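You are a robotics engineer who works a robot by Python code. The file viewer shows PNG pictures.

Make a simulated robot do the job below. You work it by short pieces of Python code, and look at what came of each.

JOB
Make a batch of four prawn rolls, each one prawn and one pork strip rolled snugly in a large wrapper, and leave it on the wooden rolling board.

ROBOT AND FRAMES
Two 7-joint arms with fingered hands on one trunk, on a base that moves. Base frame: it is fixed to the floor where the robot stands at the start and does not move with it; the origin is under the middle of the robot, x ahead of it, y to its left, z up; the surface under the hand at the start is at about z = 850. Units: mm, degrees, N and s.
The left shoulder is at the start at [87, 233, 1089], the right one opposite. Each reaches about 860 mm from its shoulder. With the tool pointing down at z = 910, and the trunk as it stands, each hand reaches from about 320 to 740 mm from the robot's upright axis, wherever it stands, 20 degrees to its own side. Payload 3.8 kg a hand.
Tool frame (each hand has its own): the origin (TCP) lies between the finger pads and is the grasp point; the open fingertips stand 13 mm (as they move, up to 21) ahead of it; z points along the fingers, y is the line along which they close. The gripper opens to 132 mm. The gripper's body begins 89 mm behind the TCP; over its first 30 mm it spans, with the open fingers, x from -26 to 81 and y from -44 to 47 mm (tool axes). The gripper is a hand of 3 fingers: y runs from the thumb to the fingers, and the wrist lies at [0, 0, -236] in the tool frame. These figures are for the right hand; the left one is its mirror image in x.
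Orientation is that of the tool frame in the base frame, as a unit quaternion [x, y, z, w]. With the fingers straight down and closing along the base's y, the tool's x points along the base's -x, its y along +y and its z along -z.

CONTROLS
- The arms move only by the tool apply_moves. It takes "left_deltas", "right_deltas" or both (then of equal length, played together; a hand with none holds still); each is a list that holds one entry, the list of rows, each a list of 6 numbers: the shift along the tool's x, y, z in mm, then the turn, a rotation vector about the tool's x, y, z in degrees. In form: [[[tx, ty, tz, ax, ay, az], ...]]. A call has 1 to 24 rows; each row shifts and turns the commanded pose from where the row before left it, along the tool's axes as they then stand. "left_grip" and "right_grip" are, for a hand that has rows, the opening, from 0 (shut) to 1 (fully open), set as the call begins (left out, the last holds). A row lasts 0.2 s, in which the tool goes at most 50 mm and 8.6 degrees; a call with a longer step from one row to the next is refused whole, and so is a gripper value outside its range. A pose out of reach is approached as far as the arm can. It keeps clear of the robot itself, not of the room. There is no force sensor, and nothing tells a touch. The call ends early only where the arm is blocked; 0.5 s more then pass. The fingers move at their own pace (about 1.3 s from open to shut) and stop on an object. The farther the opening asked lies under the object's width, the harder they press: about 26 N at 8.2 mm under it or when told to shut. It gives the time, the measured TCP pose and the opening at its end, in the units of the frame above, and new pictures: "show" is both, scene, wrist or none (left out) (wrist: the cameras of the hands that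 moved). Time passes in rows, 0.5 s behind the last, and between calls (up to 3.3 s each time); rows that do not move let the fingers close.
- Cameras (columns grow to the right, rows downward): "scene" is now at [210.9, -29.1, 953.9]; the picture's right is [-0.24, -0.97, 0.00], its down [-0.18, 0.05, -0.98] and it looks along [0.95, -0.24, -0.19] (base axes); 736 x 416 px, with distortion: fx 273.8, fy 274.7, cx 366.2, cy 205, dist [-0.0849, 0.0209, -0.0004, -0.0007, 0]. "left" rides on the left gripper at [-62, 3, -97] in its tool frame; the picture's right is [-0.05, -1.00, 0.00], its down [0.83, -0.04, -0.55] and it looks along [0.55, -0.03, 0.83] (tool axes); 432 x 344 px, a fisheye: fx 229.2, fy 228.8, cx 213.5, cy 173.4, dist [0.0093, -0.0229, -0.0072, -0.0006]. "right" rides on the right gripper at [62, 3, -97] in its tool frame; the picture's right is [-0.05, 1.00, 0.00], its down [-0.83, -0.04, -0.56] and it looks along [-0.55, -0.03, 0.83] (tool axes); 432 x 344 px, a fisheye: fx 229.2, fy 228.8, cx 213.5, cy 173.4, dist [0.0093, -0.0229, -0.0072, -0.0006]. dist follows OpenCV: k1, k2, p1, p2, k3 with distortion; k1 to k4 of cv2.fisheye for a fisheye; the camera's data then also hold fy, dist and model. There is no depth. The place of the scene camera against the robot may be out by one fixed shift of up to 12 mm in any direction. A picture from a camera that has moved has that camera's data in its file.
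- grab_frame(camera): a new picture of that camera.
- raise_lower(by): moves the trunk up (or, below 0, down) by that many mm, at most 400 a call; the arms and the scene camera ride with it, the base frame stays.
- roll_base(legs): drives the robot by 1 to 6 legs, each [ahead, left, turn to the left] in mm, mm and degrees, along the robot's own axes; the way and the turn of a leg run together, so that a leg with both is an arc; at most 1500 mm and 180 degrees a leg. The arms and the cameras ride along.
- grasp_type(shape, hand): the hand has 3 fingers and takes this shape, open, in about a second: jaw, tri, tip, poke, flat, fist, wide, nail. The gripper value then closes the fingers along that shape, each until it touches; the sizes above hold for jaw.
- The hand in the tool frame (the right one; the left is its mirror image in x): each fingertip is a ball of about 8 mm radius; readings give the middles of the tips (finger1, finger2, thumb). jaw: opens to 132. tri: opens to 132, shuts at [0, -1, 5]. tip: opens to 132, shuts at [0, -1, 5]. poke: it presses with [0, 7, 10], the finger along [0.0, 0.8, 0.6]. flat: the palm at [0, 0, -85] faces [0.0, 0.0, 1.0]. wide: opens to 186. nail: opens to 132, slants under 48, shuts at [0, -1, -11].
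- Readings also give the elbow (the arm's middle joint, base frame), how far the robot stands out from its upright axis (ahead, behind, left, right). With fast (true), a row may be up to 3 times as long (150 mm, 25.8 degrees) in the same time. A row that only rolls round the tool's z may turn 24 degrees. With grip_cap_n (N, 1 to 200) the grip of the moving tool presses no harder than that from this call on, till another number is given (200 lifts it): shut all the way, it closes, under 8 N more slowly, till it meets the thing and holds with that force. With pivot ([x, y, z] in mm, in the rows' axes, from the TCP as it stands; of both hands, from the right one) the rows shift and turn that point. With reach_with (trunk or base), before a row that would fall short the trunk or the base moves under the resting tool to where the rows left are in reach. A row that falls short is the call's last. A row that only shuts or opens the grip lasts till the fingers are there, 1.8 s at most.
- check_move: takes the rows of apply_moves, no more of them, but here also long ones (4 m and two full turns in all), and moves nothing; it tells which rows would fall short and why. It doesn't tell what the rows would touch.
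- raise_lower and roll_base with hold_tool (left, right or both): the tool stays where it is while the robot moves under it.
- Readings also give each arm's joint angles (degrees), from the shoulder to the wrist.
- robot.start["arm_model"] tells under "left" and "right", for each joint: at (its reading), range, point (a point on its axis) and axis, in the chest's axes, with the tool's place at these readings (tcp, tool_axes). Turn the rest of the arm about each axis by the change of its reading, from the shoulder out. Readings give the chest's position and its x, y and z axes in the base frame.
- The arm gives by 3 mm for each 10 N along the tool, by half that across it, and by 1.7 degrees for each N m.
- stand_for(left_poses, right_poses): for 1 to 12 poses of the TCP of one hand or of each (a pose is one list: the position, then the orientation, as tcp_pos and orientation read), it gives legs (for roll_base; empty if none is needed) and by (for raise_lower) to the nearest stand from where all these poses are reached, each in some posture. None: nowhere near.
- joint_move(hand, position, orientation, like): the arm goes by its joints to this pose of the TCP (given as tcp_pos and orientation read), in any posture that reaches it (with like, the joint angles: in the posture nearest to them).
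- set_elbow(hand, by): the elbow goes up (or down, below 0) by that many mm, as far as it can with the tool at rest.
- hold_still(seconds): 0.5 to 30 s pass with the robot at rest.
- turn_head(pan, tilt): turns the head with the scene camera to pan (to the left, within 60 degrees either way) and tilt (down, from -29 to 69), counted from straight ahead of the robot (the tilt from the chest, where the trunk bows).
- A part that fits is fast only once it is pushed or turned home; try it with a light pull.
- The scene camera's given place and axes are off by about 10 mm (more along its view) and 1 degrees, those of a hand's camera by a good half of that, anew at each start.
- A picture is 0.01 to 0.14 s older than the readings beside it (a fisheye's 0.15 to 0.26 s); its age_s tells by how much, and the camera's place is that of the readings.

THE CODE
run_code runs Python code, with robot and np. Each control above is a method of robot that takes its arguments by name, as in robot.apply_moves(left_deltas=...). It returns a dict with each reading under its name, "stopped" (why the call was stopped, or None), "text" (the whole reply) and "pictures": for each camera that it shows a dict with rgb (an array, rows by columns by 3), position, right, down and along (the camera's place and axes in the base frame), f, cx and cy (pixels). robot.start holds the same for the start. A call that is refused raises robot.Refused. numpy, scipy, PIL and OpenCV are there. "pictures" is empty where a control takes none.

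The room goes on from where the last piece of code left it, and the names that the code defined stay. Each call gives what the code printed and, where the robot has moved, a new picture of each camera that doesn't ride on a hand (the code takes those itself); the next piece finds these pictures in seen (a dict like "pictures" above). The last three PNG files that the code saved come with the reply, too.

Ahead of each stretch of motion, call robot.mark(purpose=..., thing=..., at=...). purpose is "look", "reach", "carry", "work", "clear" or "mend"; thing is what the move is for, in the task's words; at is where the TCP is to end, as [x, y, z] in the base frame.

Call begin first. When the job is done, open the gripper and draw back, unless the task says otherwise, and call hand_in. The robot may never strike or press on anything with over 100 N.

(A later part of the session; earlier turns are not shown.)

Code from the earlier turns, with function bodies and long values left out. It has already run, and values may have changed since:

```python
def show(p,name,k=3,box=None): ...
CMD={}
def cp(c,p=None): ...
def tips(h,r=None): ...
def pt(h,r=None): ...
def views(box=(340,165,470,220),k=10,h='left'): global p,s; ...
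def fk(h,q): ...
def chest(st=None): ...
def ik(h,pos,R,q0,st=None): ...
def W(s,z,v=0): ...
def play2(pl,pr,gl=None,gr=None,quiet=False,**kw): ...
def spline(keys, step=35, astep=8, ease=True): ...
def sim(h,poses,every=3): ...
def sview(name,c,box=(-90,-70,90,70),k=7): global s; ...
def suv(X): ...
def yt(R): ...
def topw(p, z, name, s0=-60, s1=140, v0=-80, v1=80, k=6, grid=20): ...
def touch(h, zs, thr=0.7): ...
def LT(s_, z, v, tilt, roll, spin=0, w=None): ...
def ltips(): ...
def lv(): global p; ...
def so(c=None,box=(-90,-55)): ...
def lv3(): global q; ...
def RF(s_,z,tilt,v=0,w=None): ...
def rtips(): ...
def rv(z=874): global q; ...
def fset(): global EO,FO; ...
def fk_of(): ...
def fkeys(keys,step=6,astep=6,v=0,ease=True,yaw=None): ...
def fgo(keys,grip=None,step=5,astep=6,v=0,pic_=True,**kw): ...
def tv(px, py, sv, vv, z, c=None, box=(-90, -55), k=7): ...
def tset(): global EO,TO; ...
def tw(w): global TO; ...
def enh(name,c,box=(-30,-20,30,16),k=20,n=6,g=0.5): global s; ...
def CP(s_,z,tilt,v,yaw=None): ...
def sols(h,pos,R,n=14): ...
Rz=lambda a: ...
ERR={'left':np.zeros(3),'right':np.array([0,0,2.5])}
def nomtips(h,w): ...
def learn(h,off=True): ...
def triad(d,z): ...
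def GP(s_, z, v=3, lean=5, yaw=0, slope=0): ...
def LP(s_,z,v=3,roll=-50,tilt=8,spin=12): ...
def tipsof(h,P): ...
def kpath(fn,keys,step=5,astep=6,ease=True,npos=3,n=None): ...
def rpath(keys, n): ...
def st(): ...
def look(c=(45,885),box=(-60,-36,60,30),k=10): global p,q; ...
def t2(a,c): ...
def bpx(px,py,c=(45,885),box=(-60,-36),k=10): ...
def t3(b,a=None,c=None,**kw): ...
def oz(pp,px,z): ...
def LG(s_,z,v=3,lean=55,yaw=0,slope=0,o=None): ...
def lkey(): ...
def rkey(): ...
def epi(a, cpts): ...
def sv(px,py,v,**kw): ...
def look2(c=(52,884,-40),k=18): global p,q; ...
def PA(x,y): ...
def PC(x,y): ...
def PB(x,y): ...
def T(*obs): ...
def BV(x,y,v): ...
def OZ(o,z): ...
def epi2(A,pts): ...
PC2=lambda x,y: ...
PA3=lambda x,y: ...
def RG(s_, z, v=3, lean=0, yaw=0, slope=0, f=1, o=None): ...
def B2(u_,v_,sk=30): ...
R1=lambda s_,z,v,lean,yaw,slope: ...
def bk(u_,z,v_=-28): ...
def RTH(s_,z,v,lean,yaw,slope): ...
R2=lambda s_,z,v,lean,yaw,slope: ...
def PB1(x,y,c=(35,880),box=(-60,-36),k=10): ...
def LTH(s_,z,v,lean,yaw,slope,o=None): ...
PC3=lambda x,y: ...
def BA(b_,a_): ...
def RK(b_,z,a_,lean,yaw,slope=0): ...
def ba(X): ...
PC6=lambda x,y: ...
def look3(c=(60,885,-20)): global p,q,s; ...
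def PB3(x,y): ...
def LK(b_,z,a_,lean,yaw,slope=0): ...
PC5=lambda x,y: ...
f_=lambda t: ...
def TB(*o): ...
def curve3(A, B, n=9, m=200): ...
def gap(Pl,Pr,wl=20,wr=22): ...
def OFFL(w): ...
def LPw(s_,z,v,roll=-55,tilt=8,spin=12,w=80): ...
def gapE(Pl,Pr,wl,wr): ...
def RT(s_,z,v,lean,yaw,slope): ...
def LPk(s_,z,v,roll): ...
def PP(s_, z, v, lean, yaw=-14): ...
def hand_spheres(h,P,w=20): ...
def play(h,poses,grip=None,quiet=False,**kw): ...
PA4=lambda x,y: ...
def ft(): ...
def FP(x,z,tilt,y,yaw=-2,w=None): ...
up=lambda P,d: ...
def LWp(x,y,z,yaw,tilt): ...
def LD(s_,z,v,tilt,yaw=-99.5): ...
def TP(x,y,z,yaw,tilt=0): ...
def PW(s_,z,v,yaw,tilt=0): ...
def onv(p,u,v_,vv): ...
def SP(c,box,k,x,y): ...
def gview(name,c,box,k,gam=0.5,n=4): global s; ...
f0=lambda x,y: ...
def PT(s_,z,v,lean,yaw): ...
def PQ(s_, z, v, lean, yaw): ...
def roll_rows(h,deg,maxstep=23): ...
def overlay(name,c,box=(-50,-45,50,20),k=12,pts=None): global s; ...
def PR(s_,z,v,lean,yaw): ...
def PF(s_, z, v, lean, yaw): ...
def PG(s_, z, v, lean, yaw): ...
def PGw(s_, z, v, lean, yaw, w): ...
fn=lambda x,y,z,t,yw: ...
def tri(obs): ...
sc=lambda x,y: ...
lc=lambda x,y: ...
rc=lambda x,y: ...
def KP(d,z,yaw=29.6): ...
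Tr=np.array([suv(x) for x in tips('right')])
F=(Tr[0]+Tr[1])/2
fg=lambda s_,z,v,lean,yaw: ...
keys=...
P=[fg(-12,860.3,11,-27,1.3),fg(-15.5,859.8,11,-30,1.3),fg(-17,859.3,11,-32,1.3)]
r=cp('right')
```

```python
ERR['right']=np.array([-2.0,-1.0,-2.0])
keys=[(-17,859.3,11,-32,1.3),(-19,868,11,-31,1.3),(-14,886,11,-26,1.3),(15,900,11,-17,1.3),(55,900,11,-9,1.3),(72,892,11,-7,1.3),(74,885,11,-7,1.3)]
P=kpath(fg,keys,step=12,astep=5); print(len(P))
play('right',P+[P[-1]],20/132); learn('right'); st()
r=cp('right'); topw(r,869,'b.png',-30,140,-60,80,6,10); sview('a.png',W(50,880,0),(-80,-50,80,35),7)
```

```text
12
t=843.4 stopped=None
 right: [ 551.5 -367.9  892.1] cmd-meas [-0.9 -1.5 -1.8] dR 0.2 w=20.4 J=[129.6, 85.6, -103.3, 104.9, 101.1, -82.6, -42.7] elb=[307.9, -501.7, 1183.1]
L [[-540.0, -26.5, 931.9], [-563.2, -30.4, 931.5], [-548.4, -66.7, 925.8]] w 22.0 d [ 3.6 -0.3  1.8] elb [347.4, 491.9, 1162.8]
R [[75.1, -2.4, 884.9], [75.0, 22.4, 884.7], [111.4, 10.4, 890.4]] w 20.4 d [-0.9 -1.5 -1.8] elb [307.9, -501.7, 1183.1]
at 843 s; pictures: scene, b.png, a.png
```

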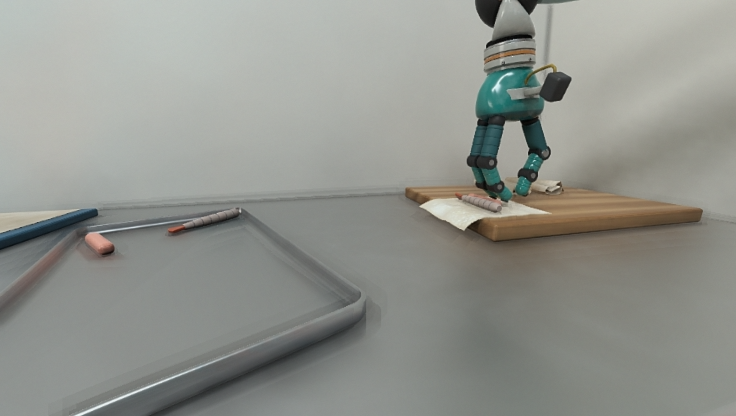

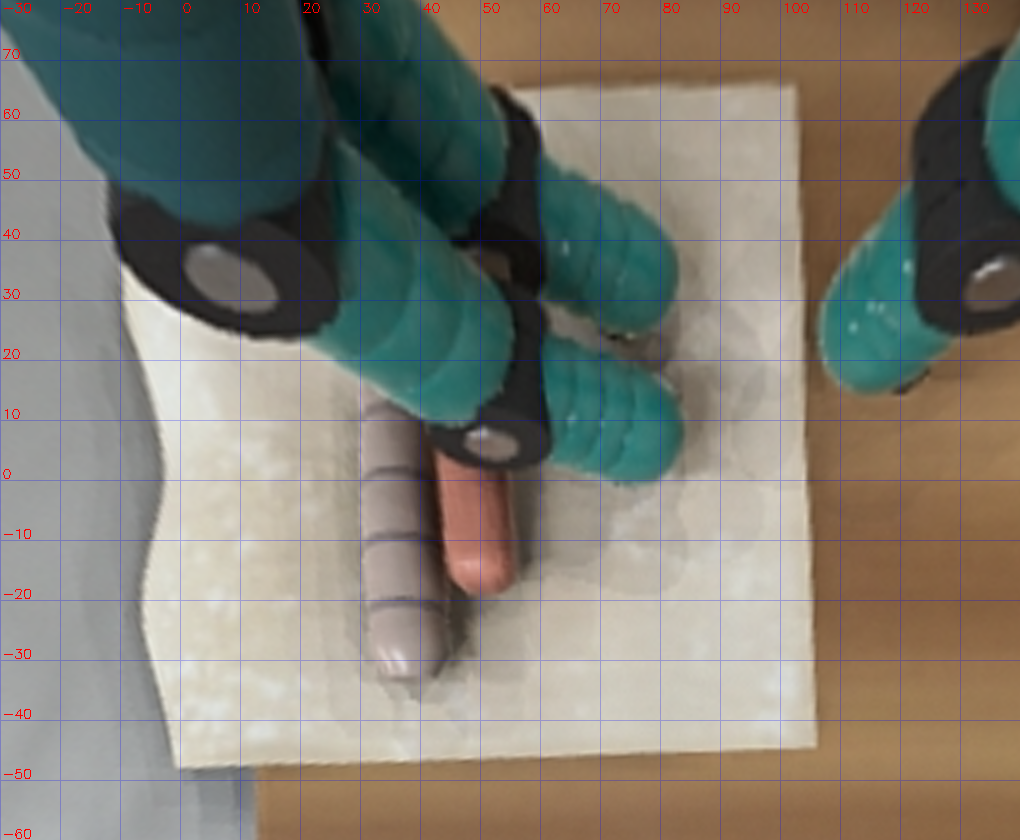

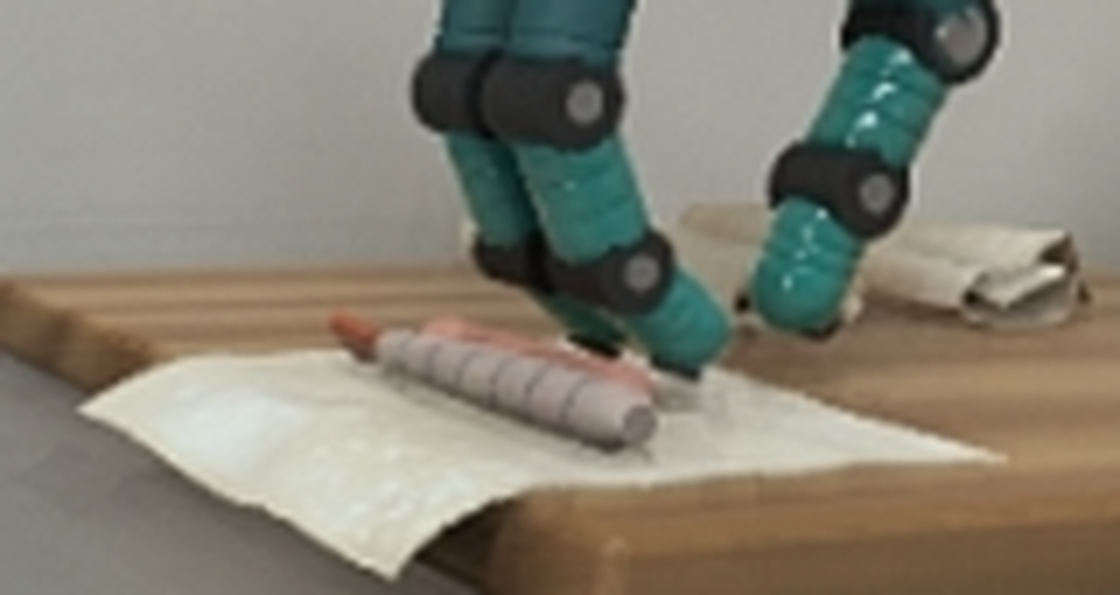

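```python
fg=lambda s_,z,v,lean,yaw: PGw(s_,z,v,lean,yaw,20)
P=[fg(75,881,10,-7,1.3),fg(75,878.3,10,-7,1.3),fg(76,878,10,-7,1.3)]+[fg(s_,878,10,-7,1.0) for s_ in (79,83,87,90.5,92)]
play('right',P+[P[-1]]); st()
r=cp('right'); topw(r,869,'b.png',-30,140,-60,80,6,10); sview('a.png',W(50,880,0),(-80,-50,80,35),7)
```

```text
t=845.3 stopped=None
 right: [ 549.3 -385.3  886.5] cmd-meas [-1.5 -1.7 -3.2] dR 0.7 w=19.7 J=[128.1, 87.6, -103.1, 104.2, 100.8, -81.9, -45.2] elb=[298.9, -504.9, 1179.8]
L [[-540.3, -26.8, 931.9], [-563.4, -30.7, 931.5], [-548.6, -67.1, 925.8]] w 22.0 d [ 3.9 -0.6  1.8] elb [347.4, 491.9, 1162.8]
R [[92.5, -1.4, 879.7], [92.5, 23.2, 879.3], [128.9, 11.0, 884.5]] w 19.7 d [-1.5 -1.7 -3.2] elb [298.9, -504.9, 1179.8]
at 845 s; pictures: scene, b.png, a.png
```

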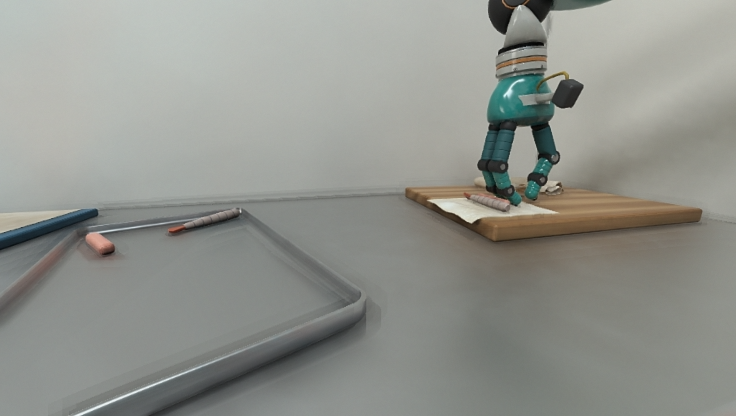

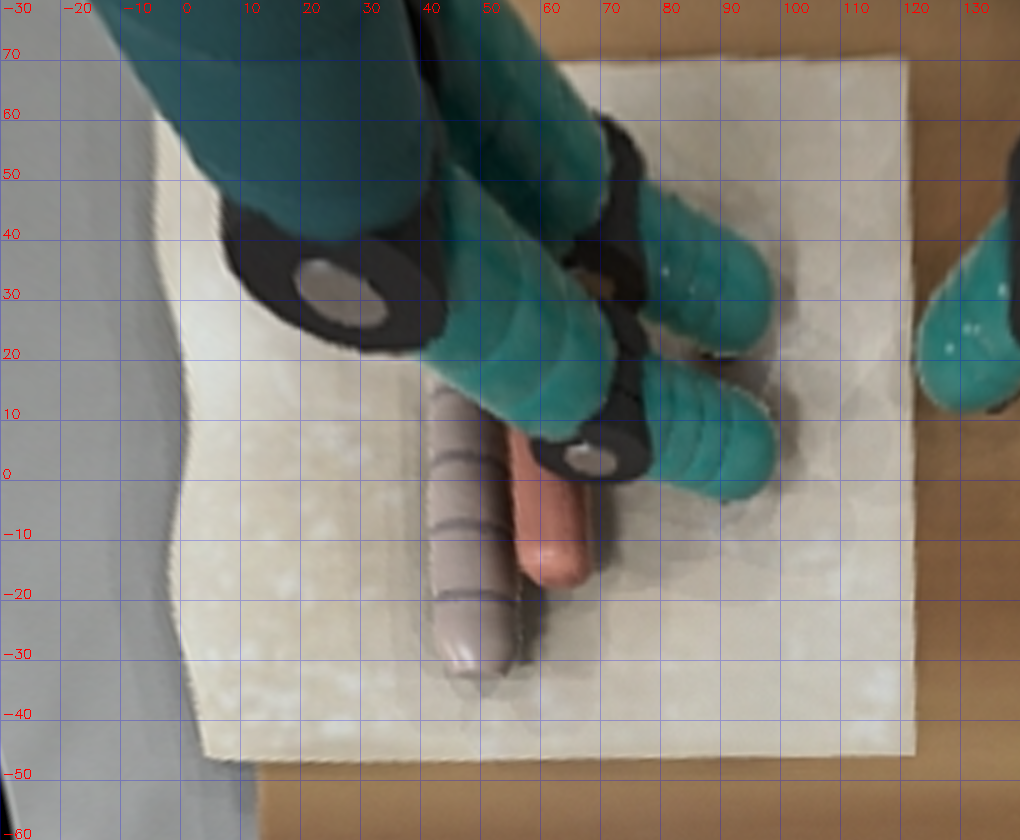

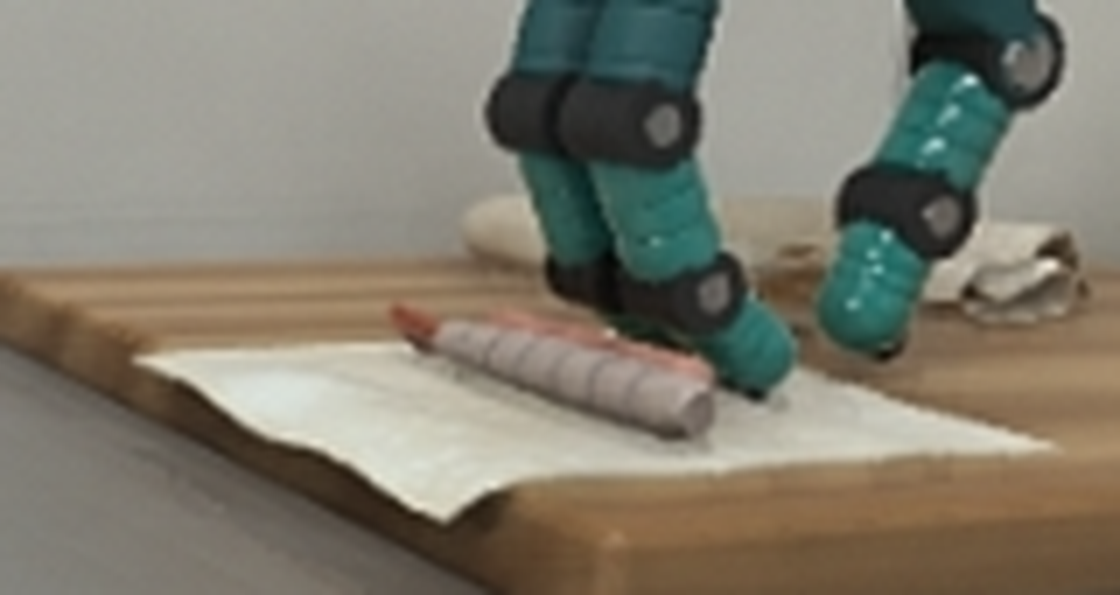

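```python
keys=[(92,878,10,-7,1),(91,888,10,-7,1),(75,899,10,-7,1),(45,902,11,-8,0.7),(22,902,11,-10,0.5)]
P=kpath(fg,keys,step=12,astep=5)
robot.mark(purpose='reach',thing='edge of third wrapper',at=[float(x) for x in W(8,876,11)])
play('right',P+[P[-1]]); learn('right'); st()
r=cp('right'); topw(r,869,'b.png',-30,140,-60,80,6,10); topw(r,875,'c.png',-30,140,-60,80,6,10); sview('a.png',W(50,880,0),(-80,-50,80,35),7)
```

```text
t=847.3 stopped=None
 right: [ 561.9 -317.   910.9] cmd-meas [-1.7 -0.7 -2.6] dR 0.4 w=19.1 J=[131.6, 77.3, -101.4, 104.1, 102.3, -86.4, -34.0] elb=[342.1, -470.2, 1196.1]
L [[-539.8, -26.5, 932.0], [-563.0, -30.5, 931.6], [-548.2, -66.8, 925.9]] w 22.0 d [ 3.7 -0.1  1.7] elb [346.3, 492.0, 1164.2]
R [[23.3, 1.0, 901.1], [22.4, 23.5, 901.9], [59.5, 12.0, 910.1]] w 19.1 d [-1.7 -0.7 -2.6] elb [342.1, -470.2, 1196.1]
at 847 s; pictures: scene, b.png, c.png, a.png
```

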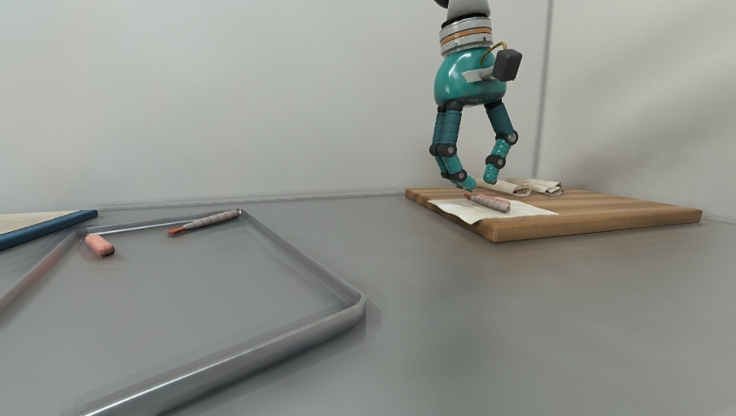

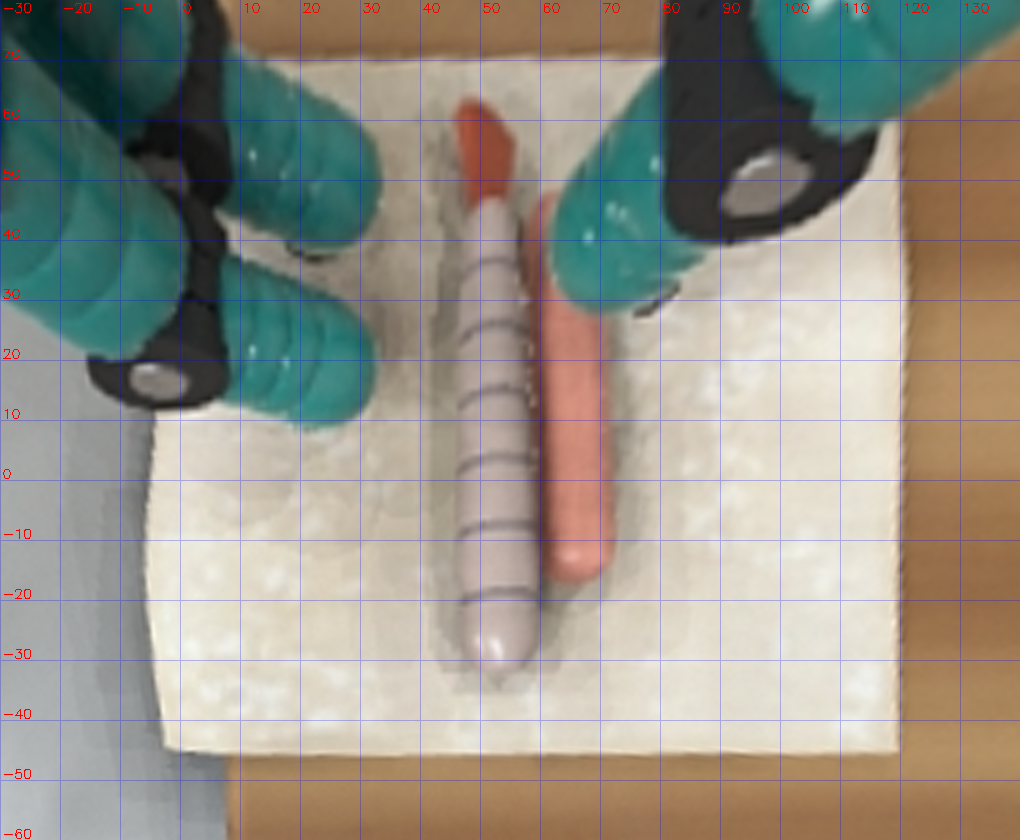

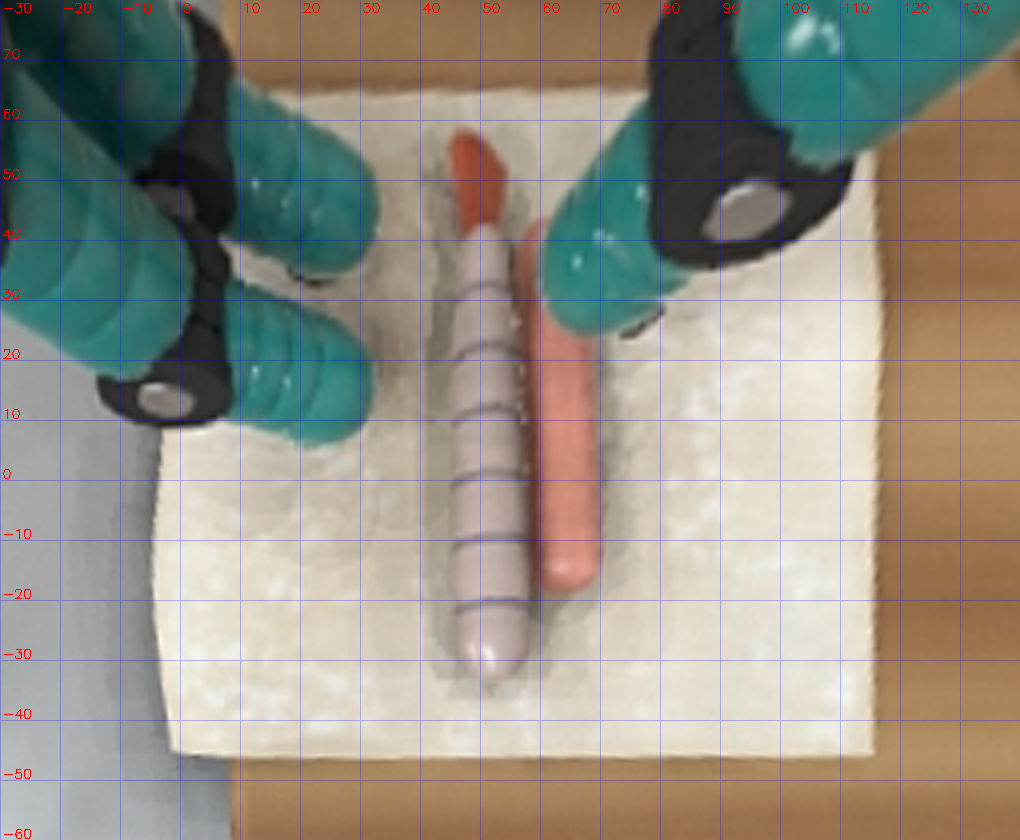

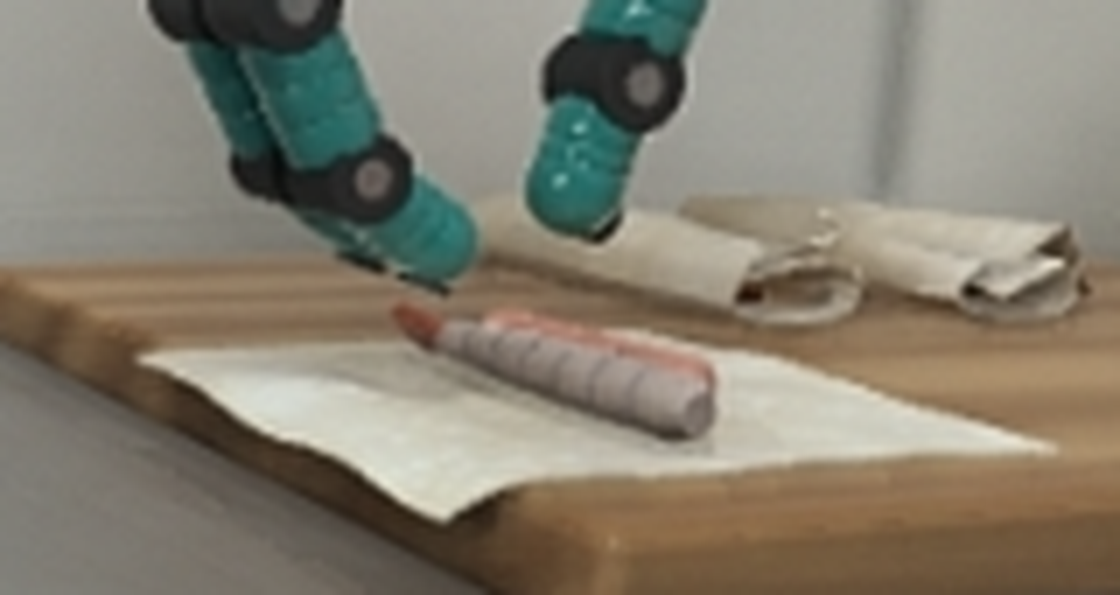

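```python
Tr=np.array([suv(x) for x in tips('right')]); F=(Tr[0]+Tr[1])/2
keys=[(F[0],F[2],F[1],-10,0.5),(-3,896,12,-20,0),(-18,880,12.5,-29,0),(-20.5,868,12.5,-32,0),(-15,860.3,12.5,-32,0),(-6,859.8,12.5,-32,0)]
P=kpath(fg,keys,step=7,astep=5); print(len(P))
play('right',P+[P[-1]]); st()
r=cp('right'); topw(r,868,'b.png',-40,90,-60,80,6,10); sview('a.png',W(20,880,0),(-80,-50,80,35),7)
```

```text
13
t=850.3 stopped=None
 right: [ 567.5 -284.5  874.2] cmd-meas [-1.4 -0.7 -3.1] dR 0.5 w=19.1 J=[131.6, 56.7, -109.2, 98.7, 96.4, -95.3, -20.6] elb=[416.8, -379.7, 1192.8]
L [[-540.0, -26.6, 932.1], [-563.2, -30.5, 931.7], [-548.4, -66.8, 926.0]] w 22.0 d [ 3.7 -0.3  1.6] elb [347.0, 494.1, 1166.3]
R [[-4.9, 1.3, 858.9], [-5.8, 23.8, 859.4], [25.4, 11.9, 880.8]] w 19.1 d [-1.4 -0.7 -3.1] elb [416.8, -379.7, 1192.8]
at 850 s; pictures: scene, b.png, a.png
```

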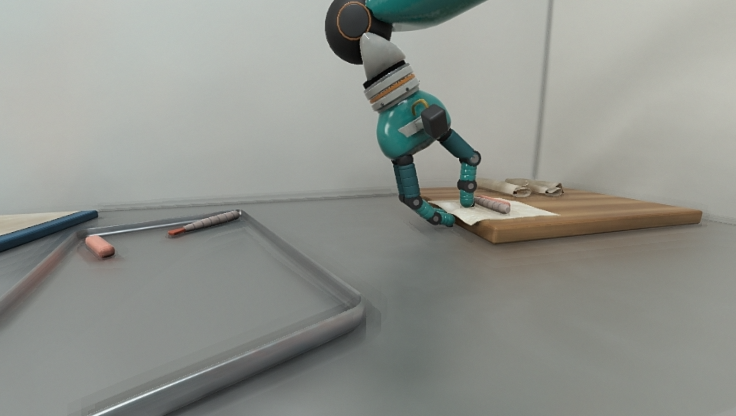

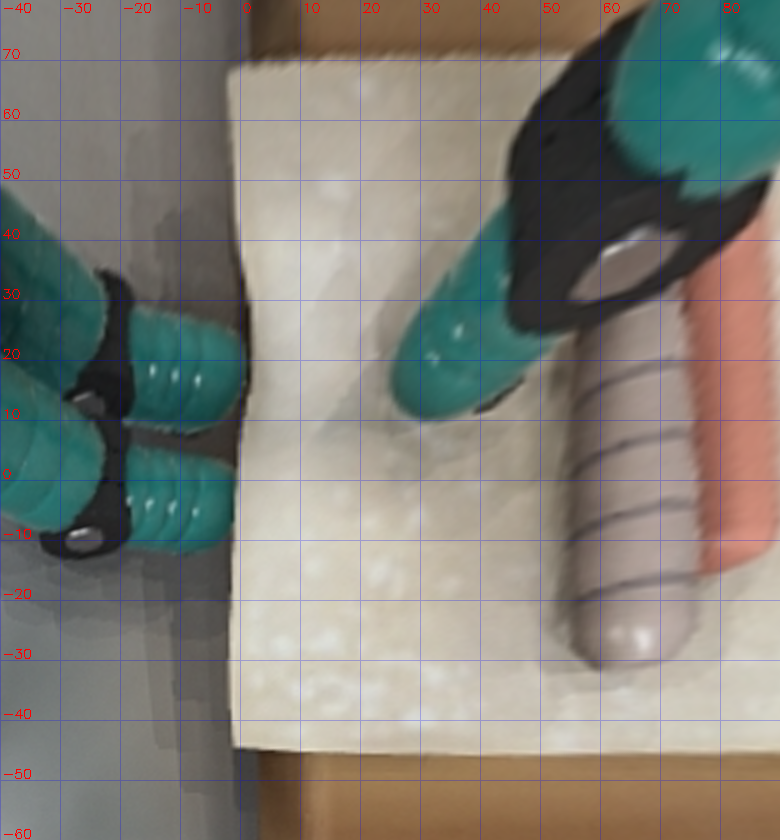

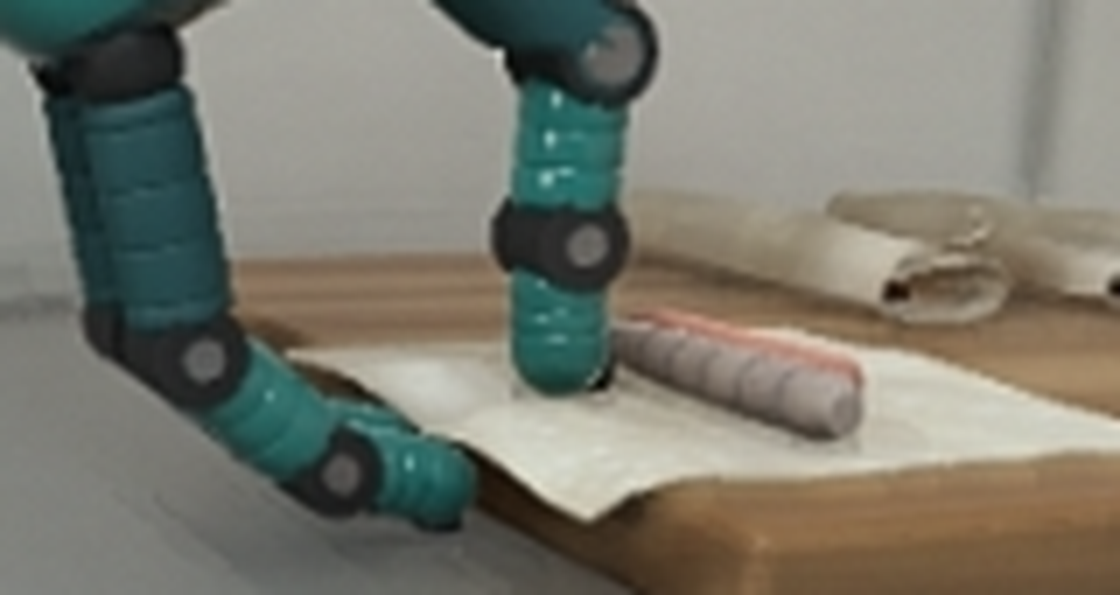

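```python
P=[fg(-2.8,860,12.5,-32,0),fg(-1.3,862.5,12.5,-32,0),fg(-1.5,866,12.5,-31,0),fg(-2.2,869,12.5,-30,0)]
play('right',P,quiet=True); st()
play('right',[P[-1]]*4,0,grip_cap_n=5); st()
r=cp('right'); show(r,'b.png',2); sview('a.png',W(20,880,0),(-80,-50,80,35),7)
```

```text
L [[-539.9, -26.6, 932.0], [-563.1, -30.5, 931.6], [-548.3, -66.8, 925.9]] w 22.0 d [ 3.7 -0.2  1.7] elb [347.0, 494.1, 1166.3]
R [[-2.1, 1.6, 868.2], [-2.9, 24.1, 868.6], [28.9, 12.3, 889.2]] w 19.1 d [-1.9 -1.7 -3.3] elb [410.7, -388.7, 1191.2]
t=853.4 stopped=None
 right: [ 566.  -288.7  882.5] cmd-meas [-0.6 -0.8 -2.7] dR 0.3 w=1.8 J=[132.2, 58.8, -108.2, 99.4, 97.1, -95.1, -21.8] elb=[410.7, -388.7, 1191.2]
L [[-540.2, -26.6, 931.9], [-563.4, -30.5, 931.5], [-548.6, -66.9, 925.8]] w 22.0 d [ 3.7 -0.5  1.8] elb [347.0, 494.1, 1166.3]
R [[2.2, -0.5, 872.7], [1.9, 23.4, 871.7], [13.1, 10.9, 881.5]] w 1.8 d [-0.6 -0.8 -2.7] elb [410.7, -388.7, 1191.2]
at 854 s; pictures: scene, b.png, a.png
```

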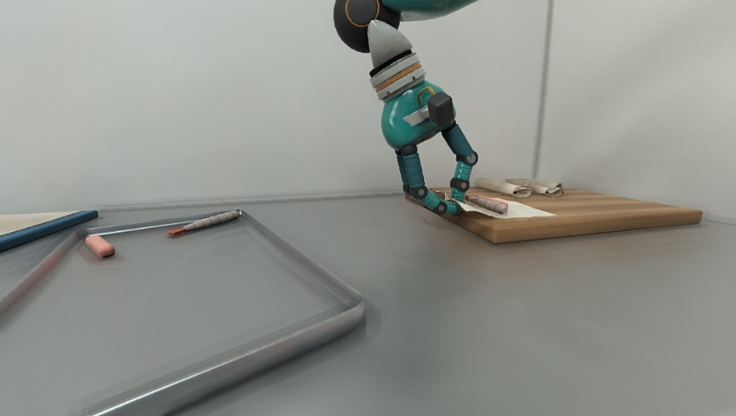

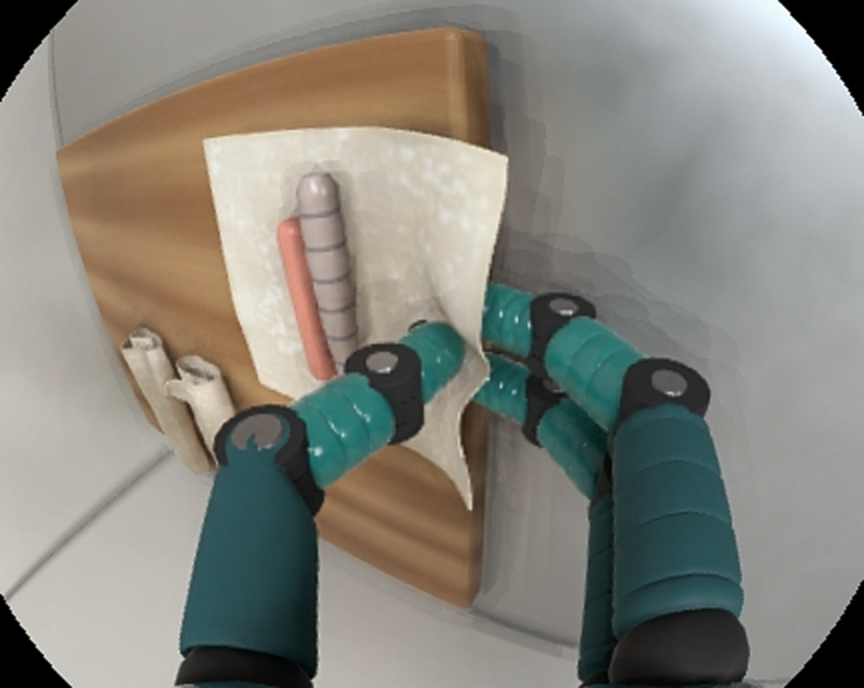

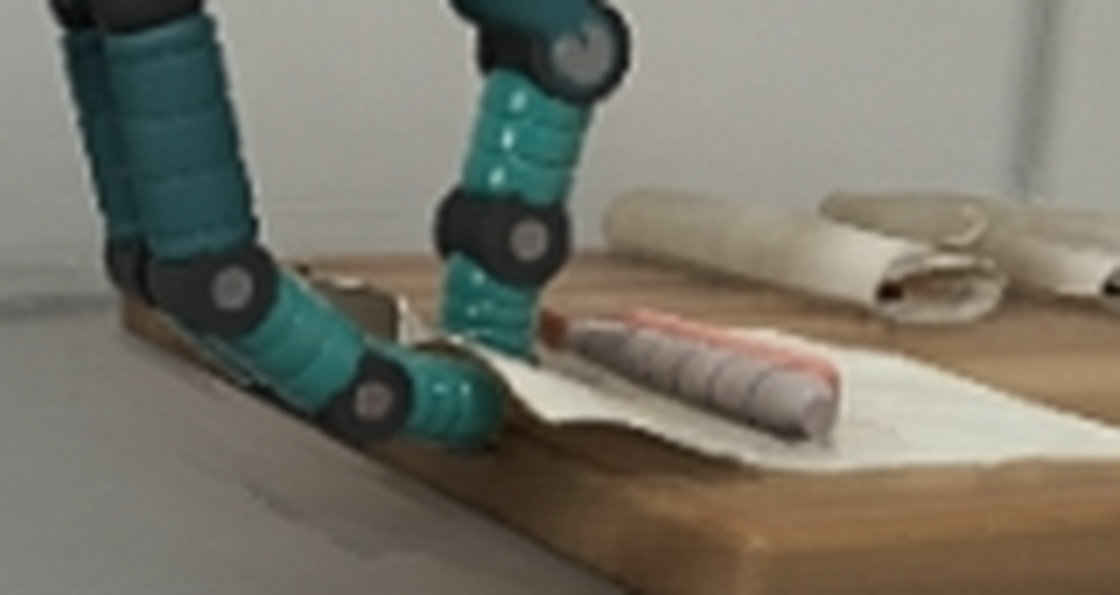

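```python
learn('right')
Tt,Rr=CMD['right']; c=suv(Tt-ERR['right']+Rr.apply([0,-0.5,4.5])); print(c)
vv=12
keys=[(c[0],c[2],c[1],-30,0),(13,888,vv,-27,0),(20,896,vv,-19,0),(31,901.5,vv,-8,0),(42,902,vv,3,0),(50,900.3,vv,13,0),(56,899,vv,20,0)]
P=kpath(PP,keys,step=6,astep=5); print(len(P))
robot.mark(purpose='work',thing='flap of third wrapper',at=[float(x) for x in P[-1][0]])
play('right',P+[P[-1]]); st()
r=cp('right'); topw(r,878,'b.png',-20,140,-60,90,6,10); sview('a.png',W(55,880,0),(-60,-45,70,30),9)
```

```text
[ 13.9  11.4 878.9]
13
t=856.6 stopped=None
 right: [ 559.  -334.5  903.2] cmd-meas [-0.6 -0.2 -2.5] dR 0.2 w=1.5 J=[121.4, 93.4, -97.0, 100.9, 121.5, -68.7, -58.0] elb=[270.5, -524.5, 1167.7]
L [[-540.0, -26.5, 932.0], [-563.2, -30.4, 931.6], [-548.4, -66.7, 925.9]] w 22.0 d [ 3.6 -0.3  1.7] elb [347.0, 494.1, 1166.3]
R [[46.0, 0.1, 903.2], [44.4, 24.7, 902.2], [58.0, 11.6, 901.1]] w 1.5 d [-0.6 -0.2 -2.5] elb [270.5, -524.5, 1167.7]
at 857 s; pictures: scene, b.png, a.png
```

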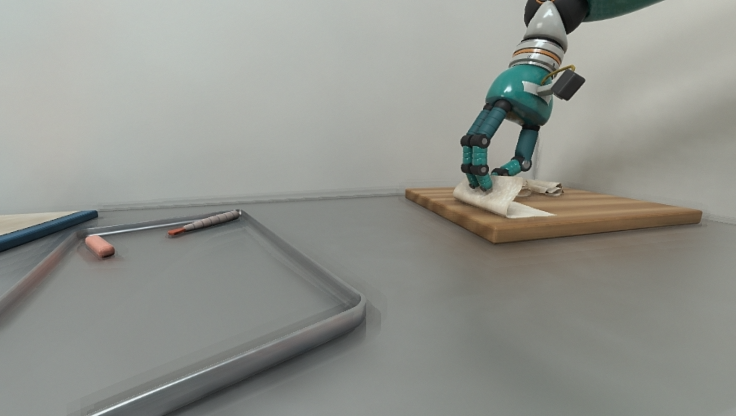

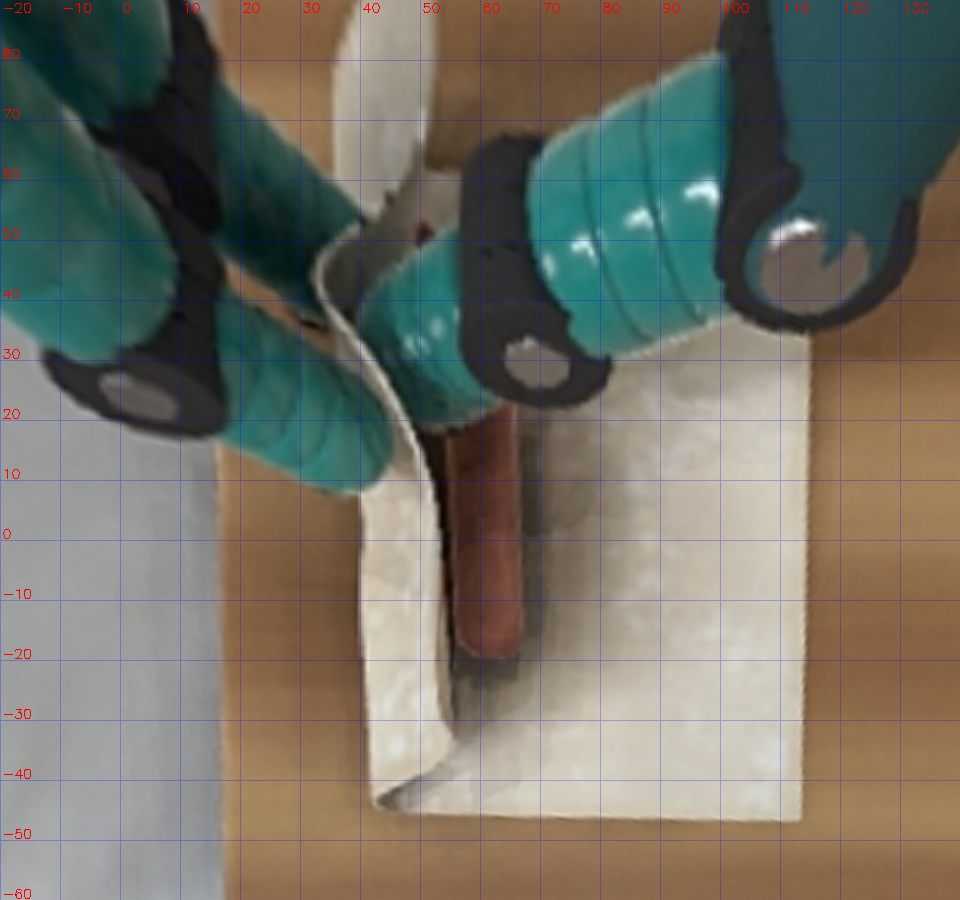

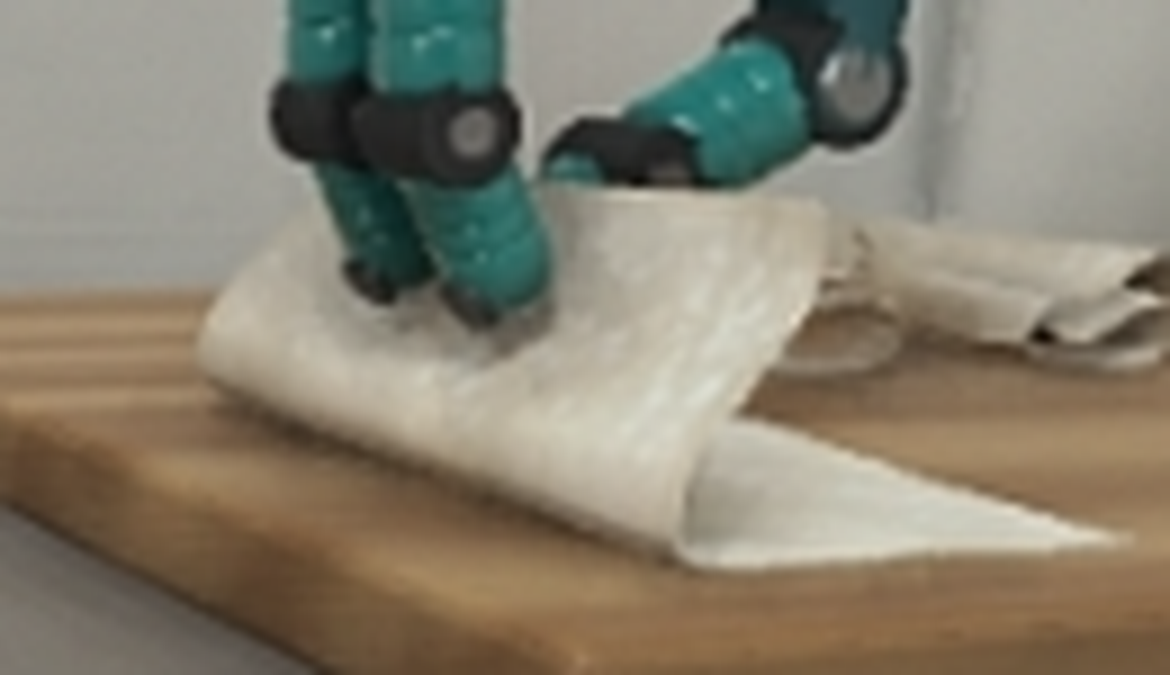

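```python
P=[PP(59,898,vv,21,0),PP(62.5,896.3,vv,22,0),PP(64,895.5,vv,22,0)]
play('right',P,quiet=True); st()
P=[PP(65.5,895,vv,21,0),PP(68,894,vv,19,0),PP(70,893.5,vv,17,0),PP(70.5,893.5,vv,16,0)]
play('right',P+[P[-1]],6/132,grip_cap_n=200); st()
r=cp('right'); topw(r,882,'b.png',-20,140,-60,90,6,10); sview('a.png',W(55,880,0),(-60,-45,70,30),9)
```

```text
L [[-539.9, -26.6, 932.0], [-563.1, -30.5, 931.6], [-548.3, -66.8, 925.9]] w 22.0 d [ 3.7 -0.2  1.7] elb [347.0, 494.1, 1166.3]
R [[53.6, 1.2, 899.8], [52.0, 25.8, 898.9], [65.5, 12.7, 897.3]] w 1.5 d [-1.8 -0.6 -2.2] elb [264.5, -528.4, 1165.6]
t=858.9 stopped=None
 right: [ 556.4 -349.7  897.5] cmd-meas [-0.4  1.  -2.2] dR 0.5 w=6.3 J=[121.4, 93.4, -97.1, 101.2, 117.9, -70.6, -56.4] elb=[271.5, -524.2, 1168.3]
L [[-539.9, -26.6, 932.0], [-563.1, -30.5, 931.6], [-548.3, -66.8, 925.9]] w 22.0 d [ 3.7 -0.2  1.7] elb [347.0, 494.1, 1166.3]
R [[61.7, -0.3, 895.3], [60.4, 23.8, 894.5], [83.1, 11.9, 890.6]] w 6.3 d [-0.4  1.  -2.2] elb [271.5, -524.2, 1168.3]
at 859 s; pictures: scene, b.png, a.png
```

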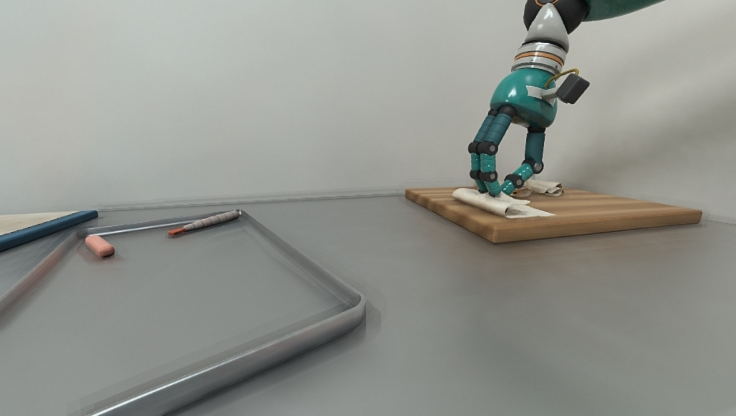

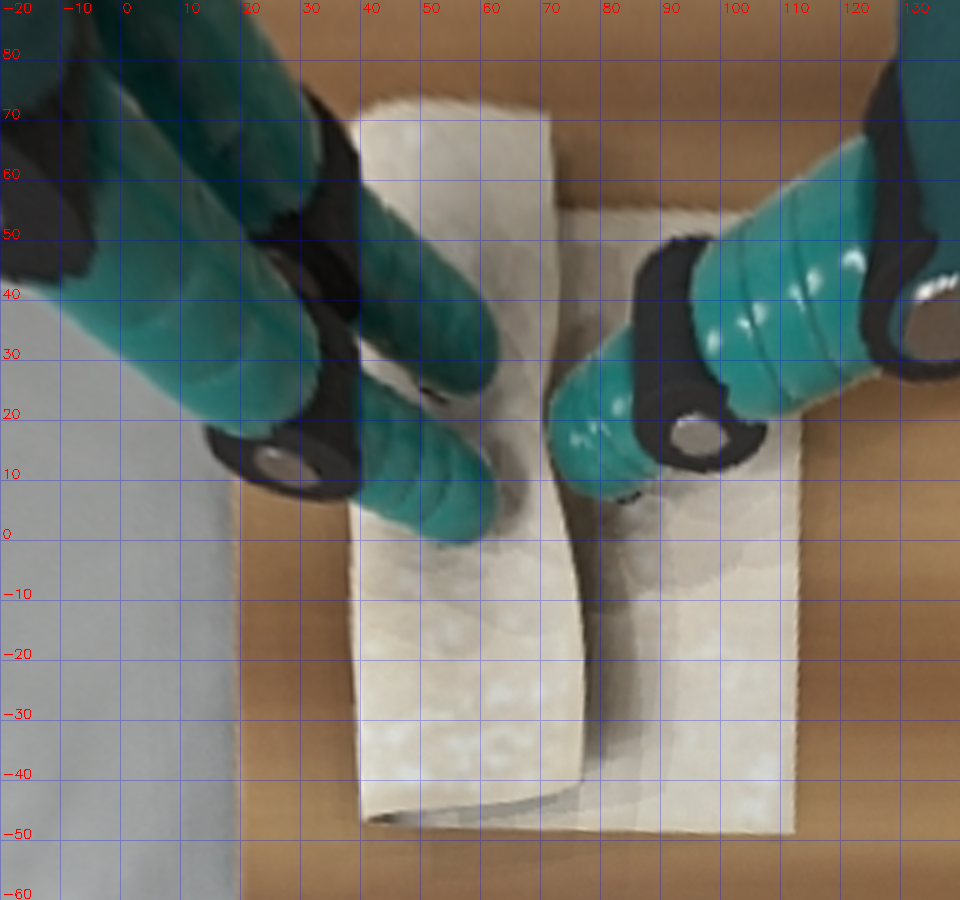

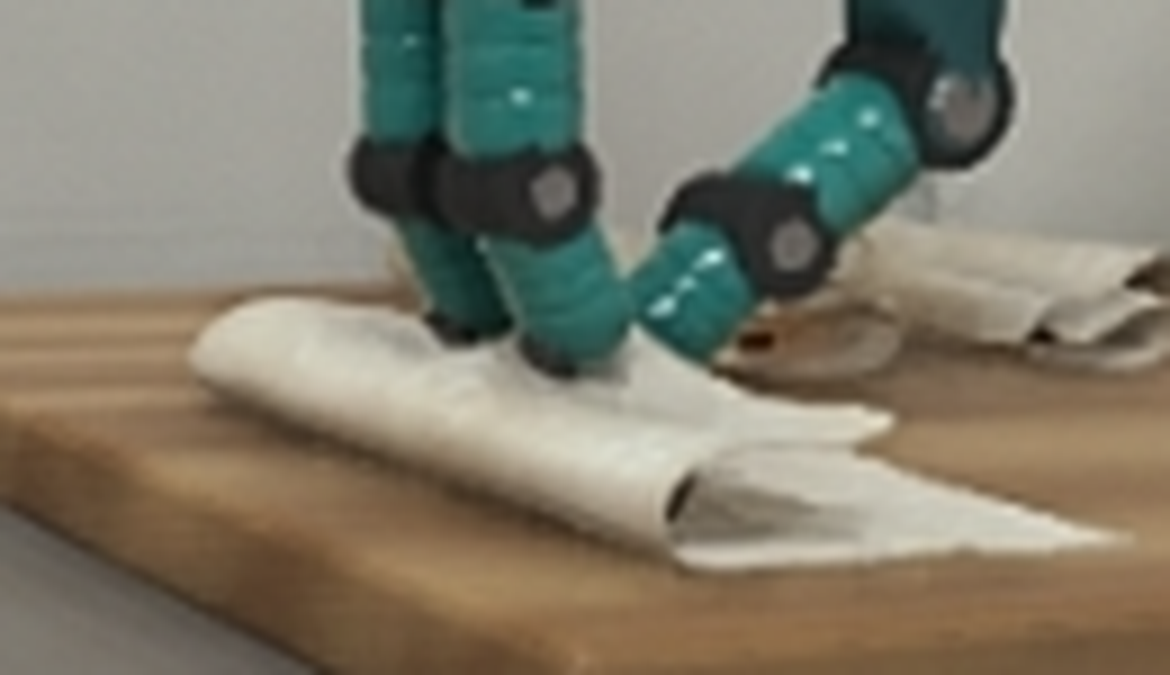

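```python
P=[PP(74,893.5,vv,14,0),PP(77,893.5,vv,11,0),PP(78,894,vv,9,0),PP(78.5,897,vv,7,0),PP(78,902,vv,4,0),PP(75,909,vv,2,0)]
play('right',P+[P[-1]]*2,20/132); learn('right'); st()
r=cp('right'); topw(r,882,'b.png',-20,140,-60,90,6,10); sview('a.png',W(55,880,0),(-60,-45,70,30),9)
```

```text
t=860.6 stopped=None
 right: [ 556.7 -352.7  914.2] cmd-meas [-1.2  0.6 -3.3] dR 0.3 w=19.6 J=[128.3, 88.0, -99.5, 102.8, 108.2, -80.3, -45.7] elb=[296.8, -508.0, 1180.7]
L [[-539.7, -26.5, 932.0], [-562.9, -30.5, 931.6], [-548.1, -66.8, 925.9]] w 22.0 d [ 3.7 -0.   1.7] elb [347.0, 494.1, 1166.3]
R [[57.8, 0.4, 909.1], [57.6, 24.9, 908.2], [94.1, 13.2, 909.7]] w 19.6 d [-1.2  0.6 -3.3] elb [296.8, -508.0, 1180.7]
at 861 s; pictures: scene, b.png, a.png
```

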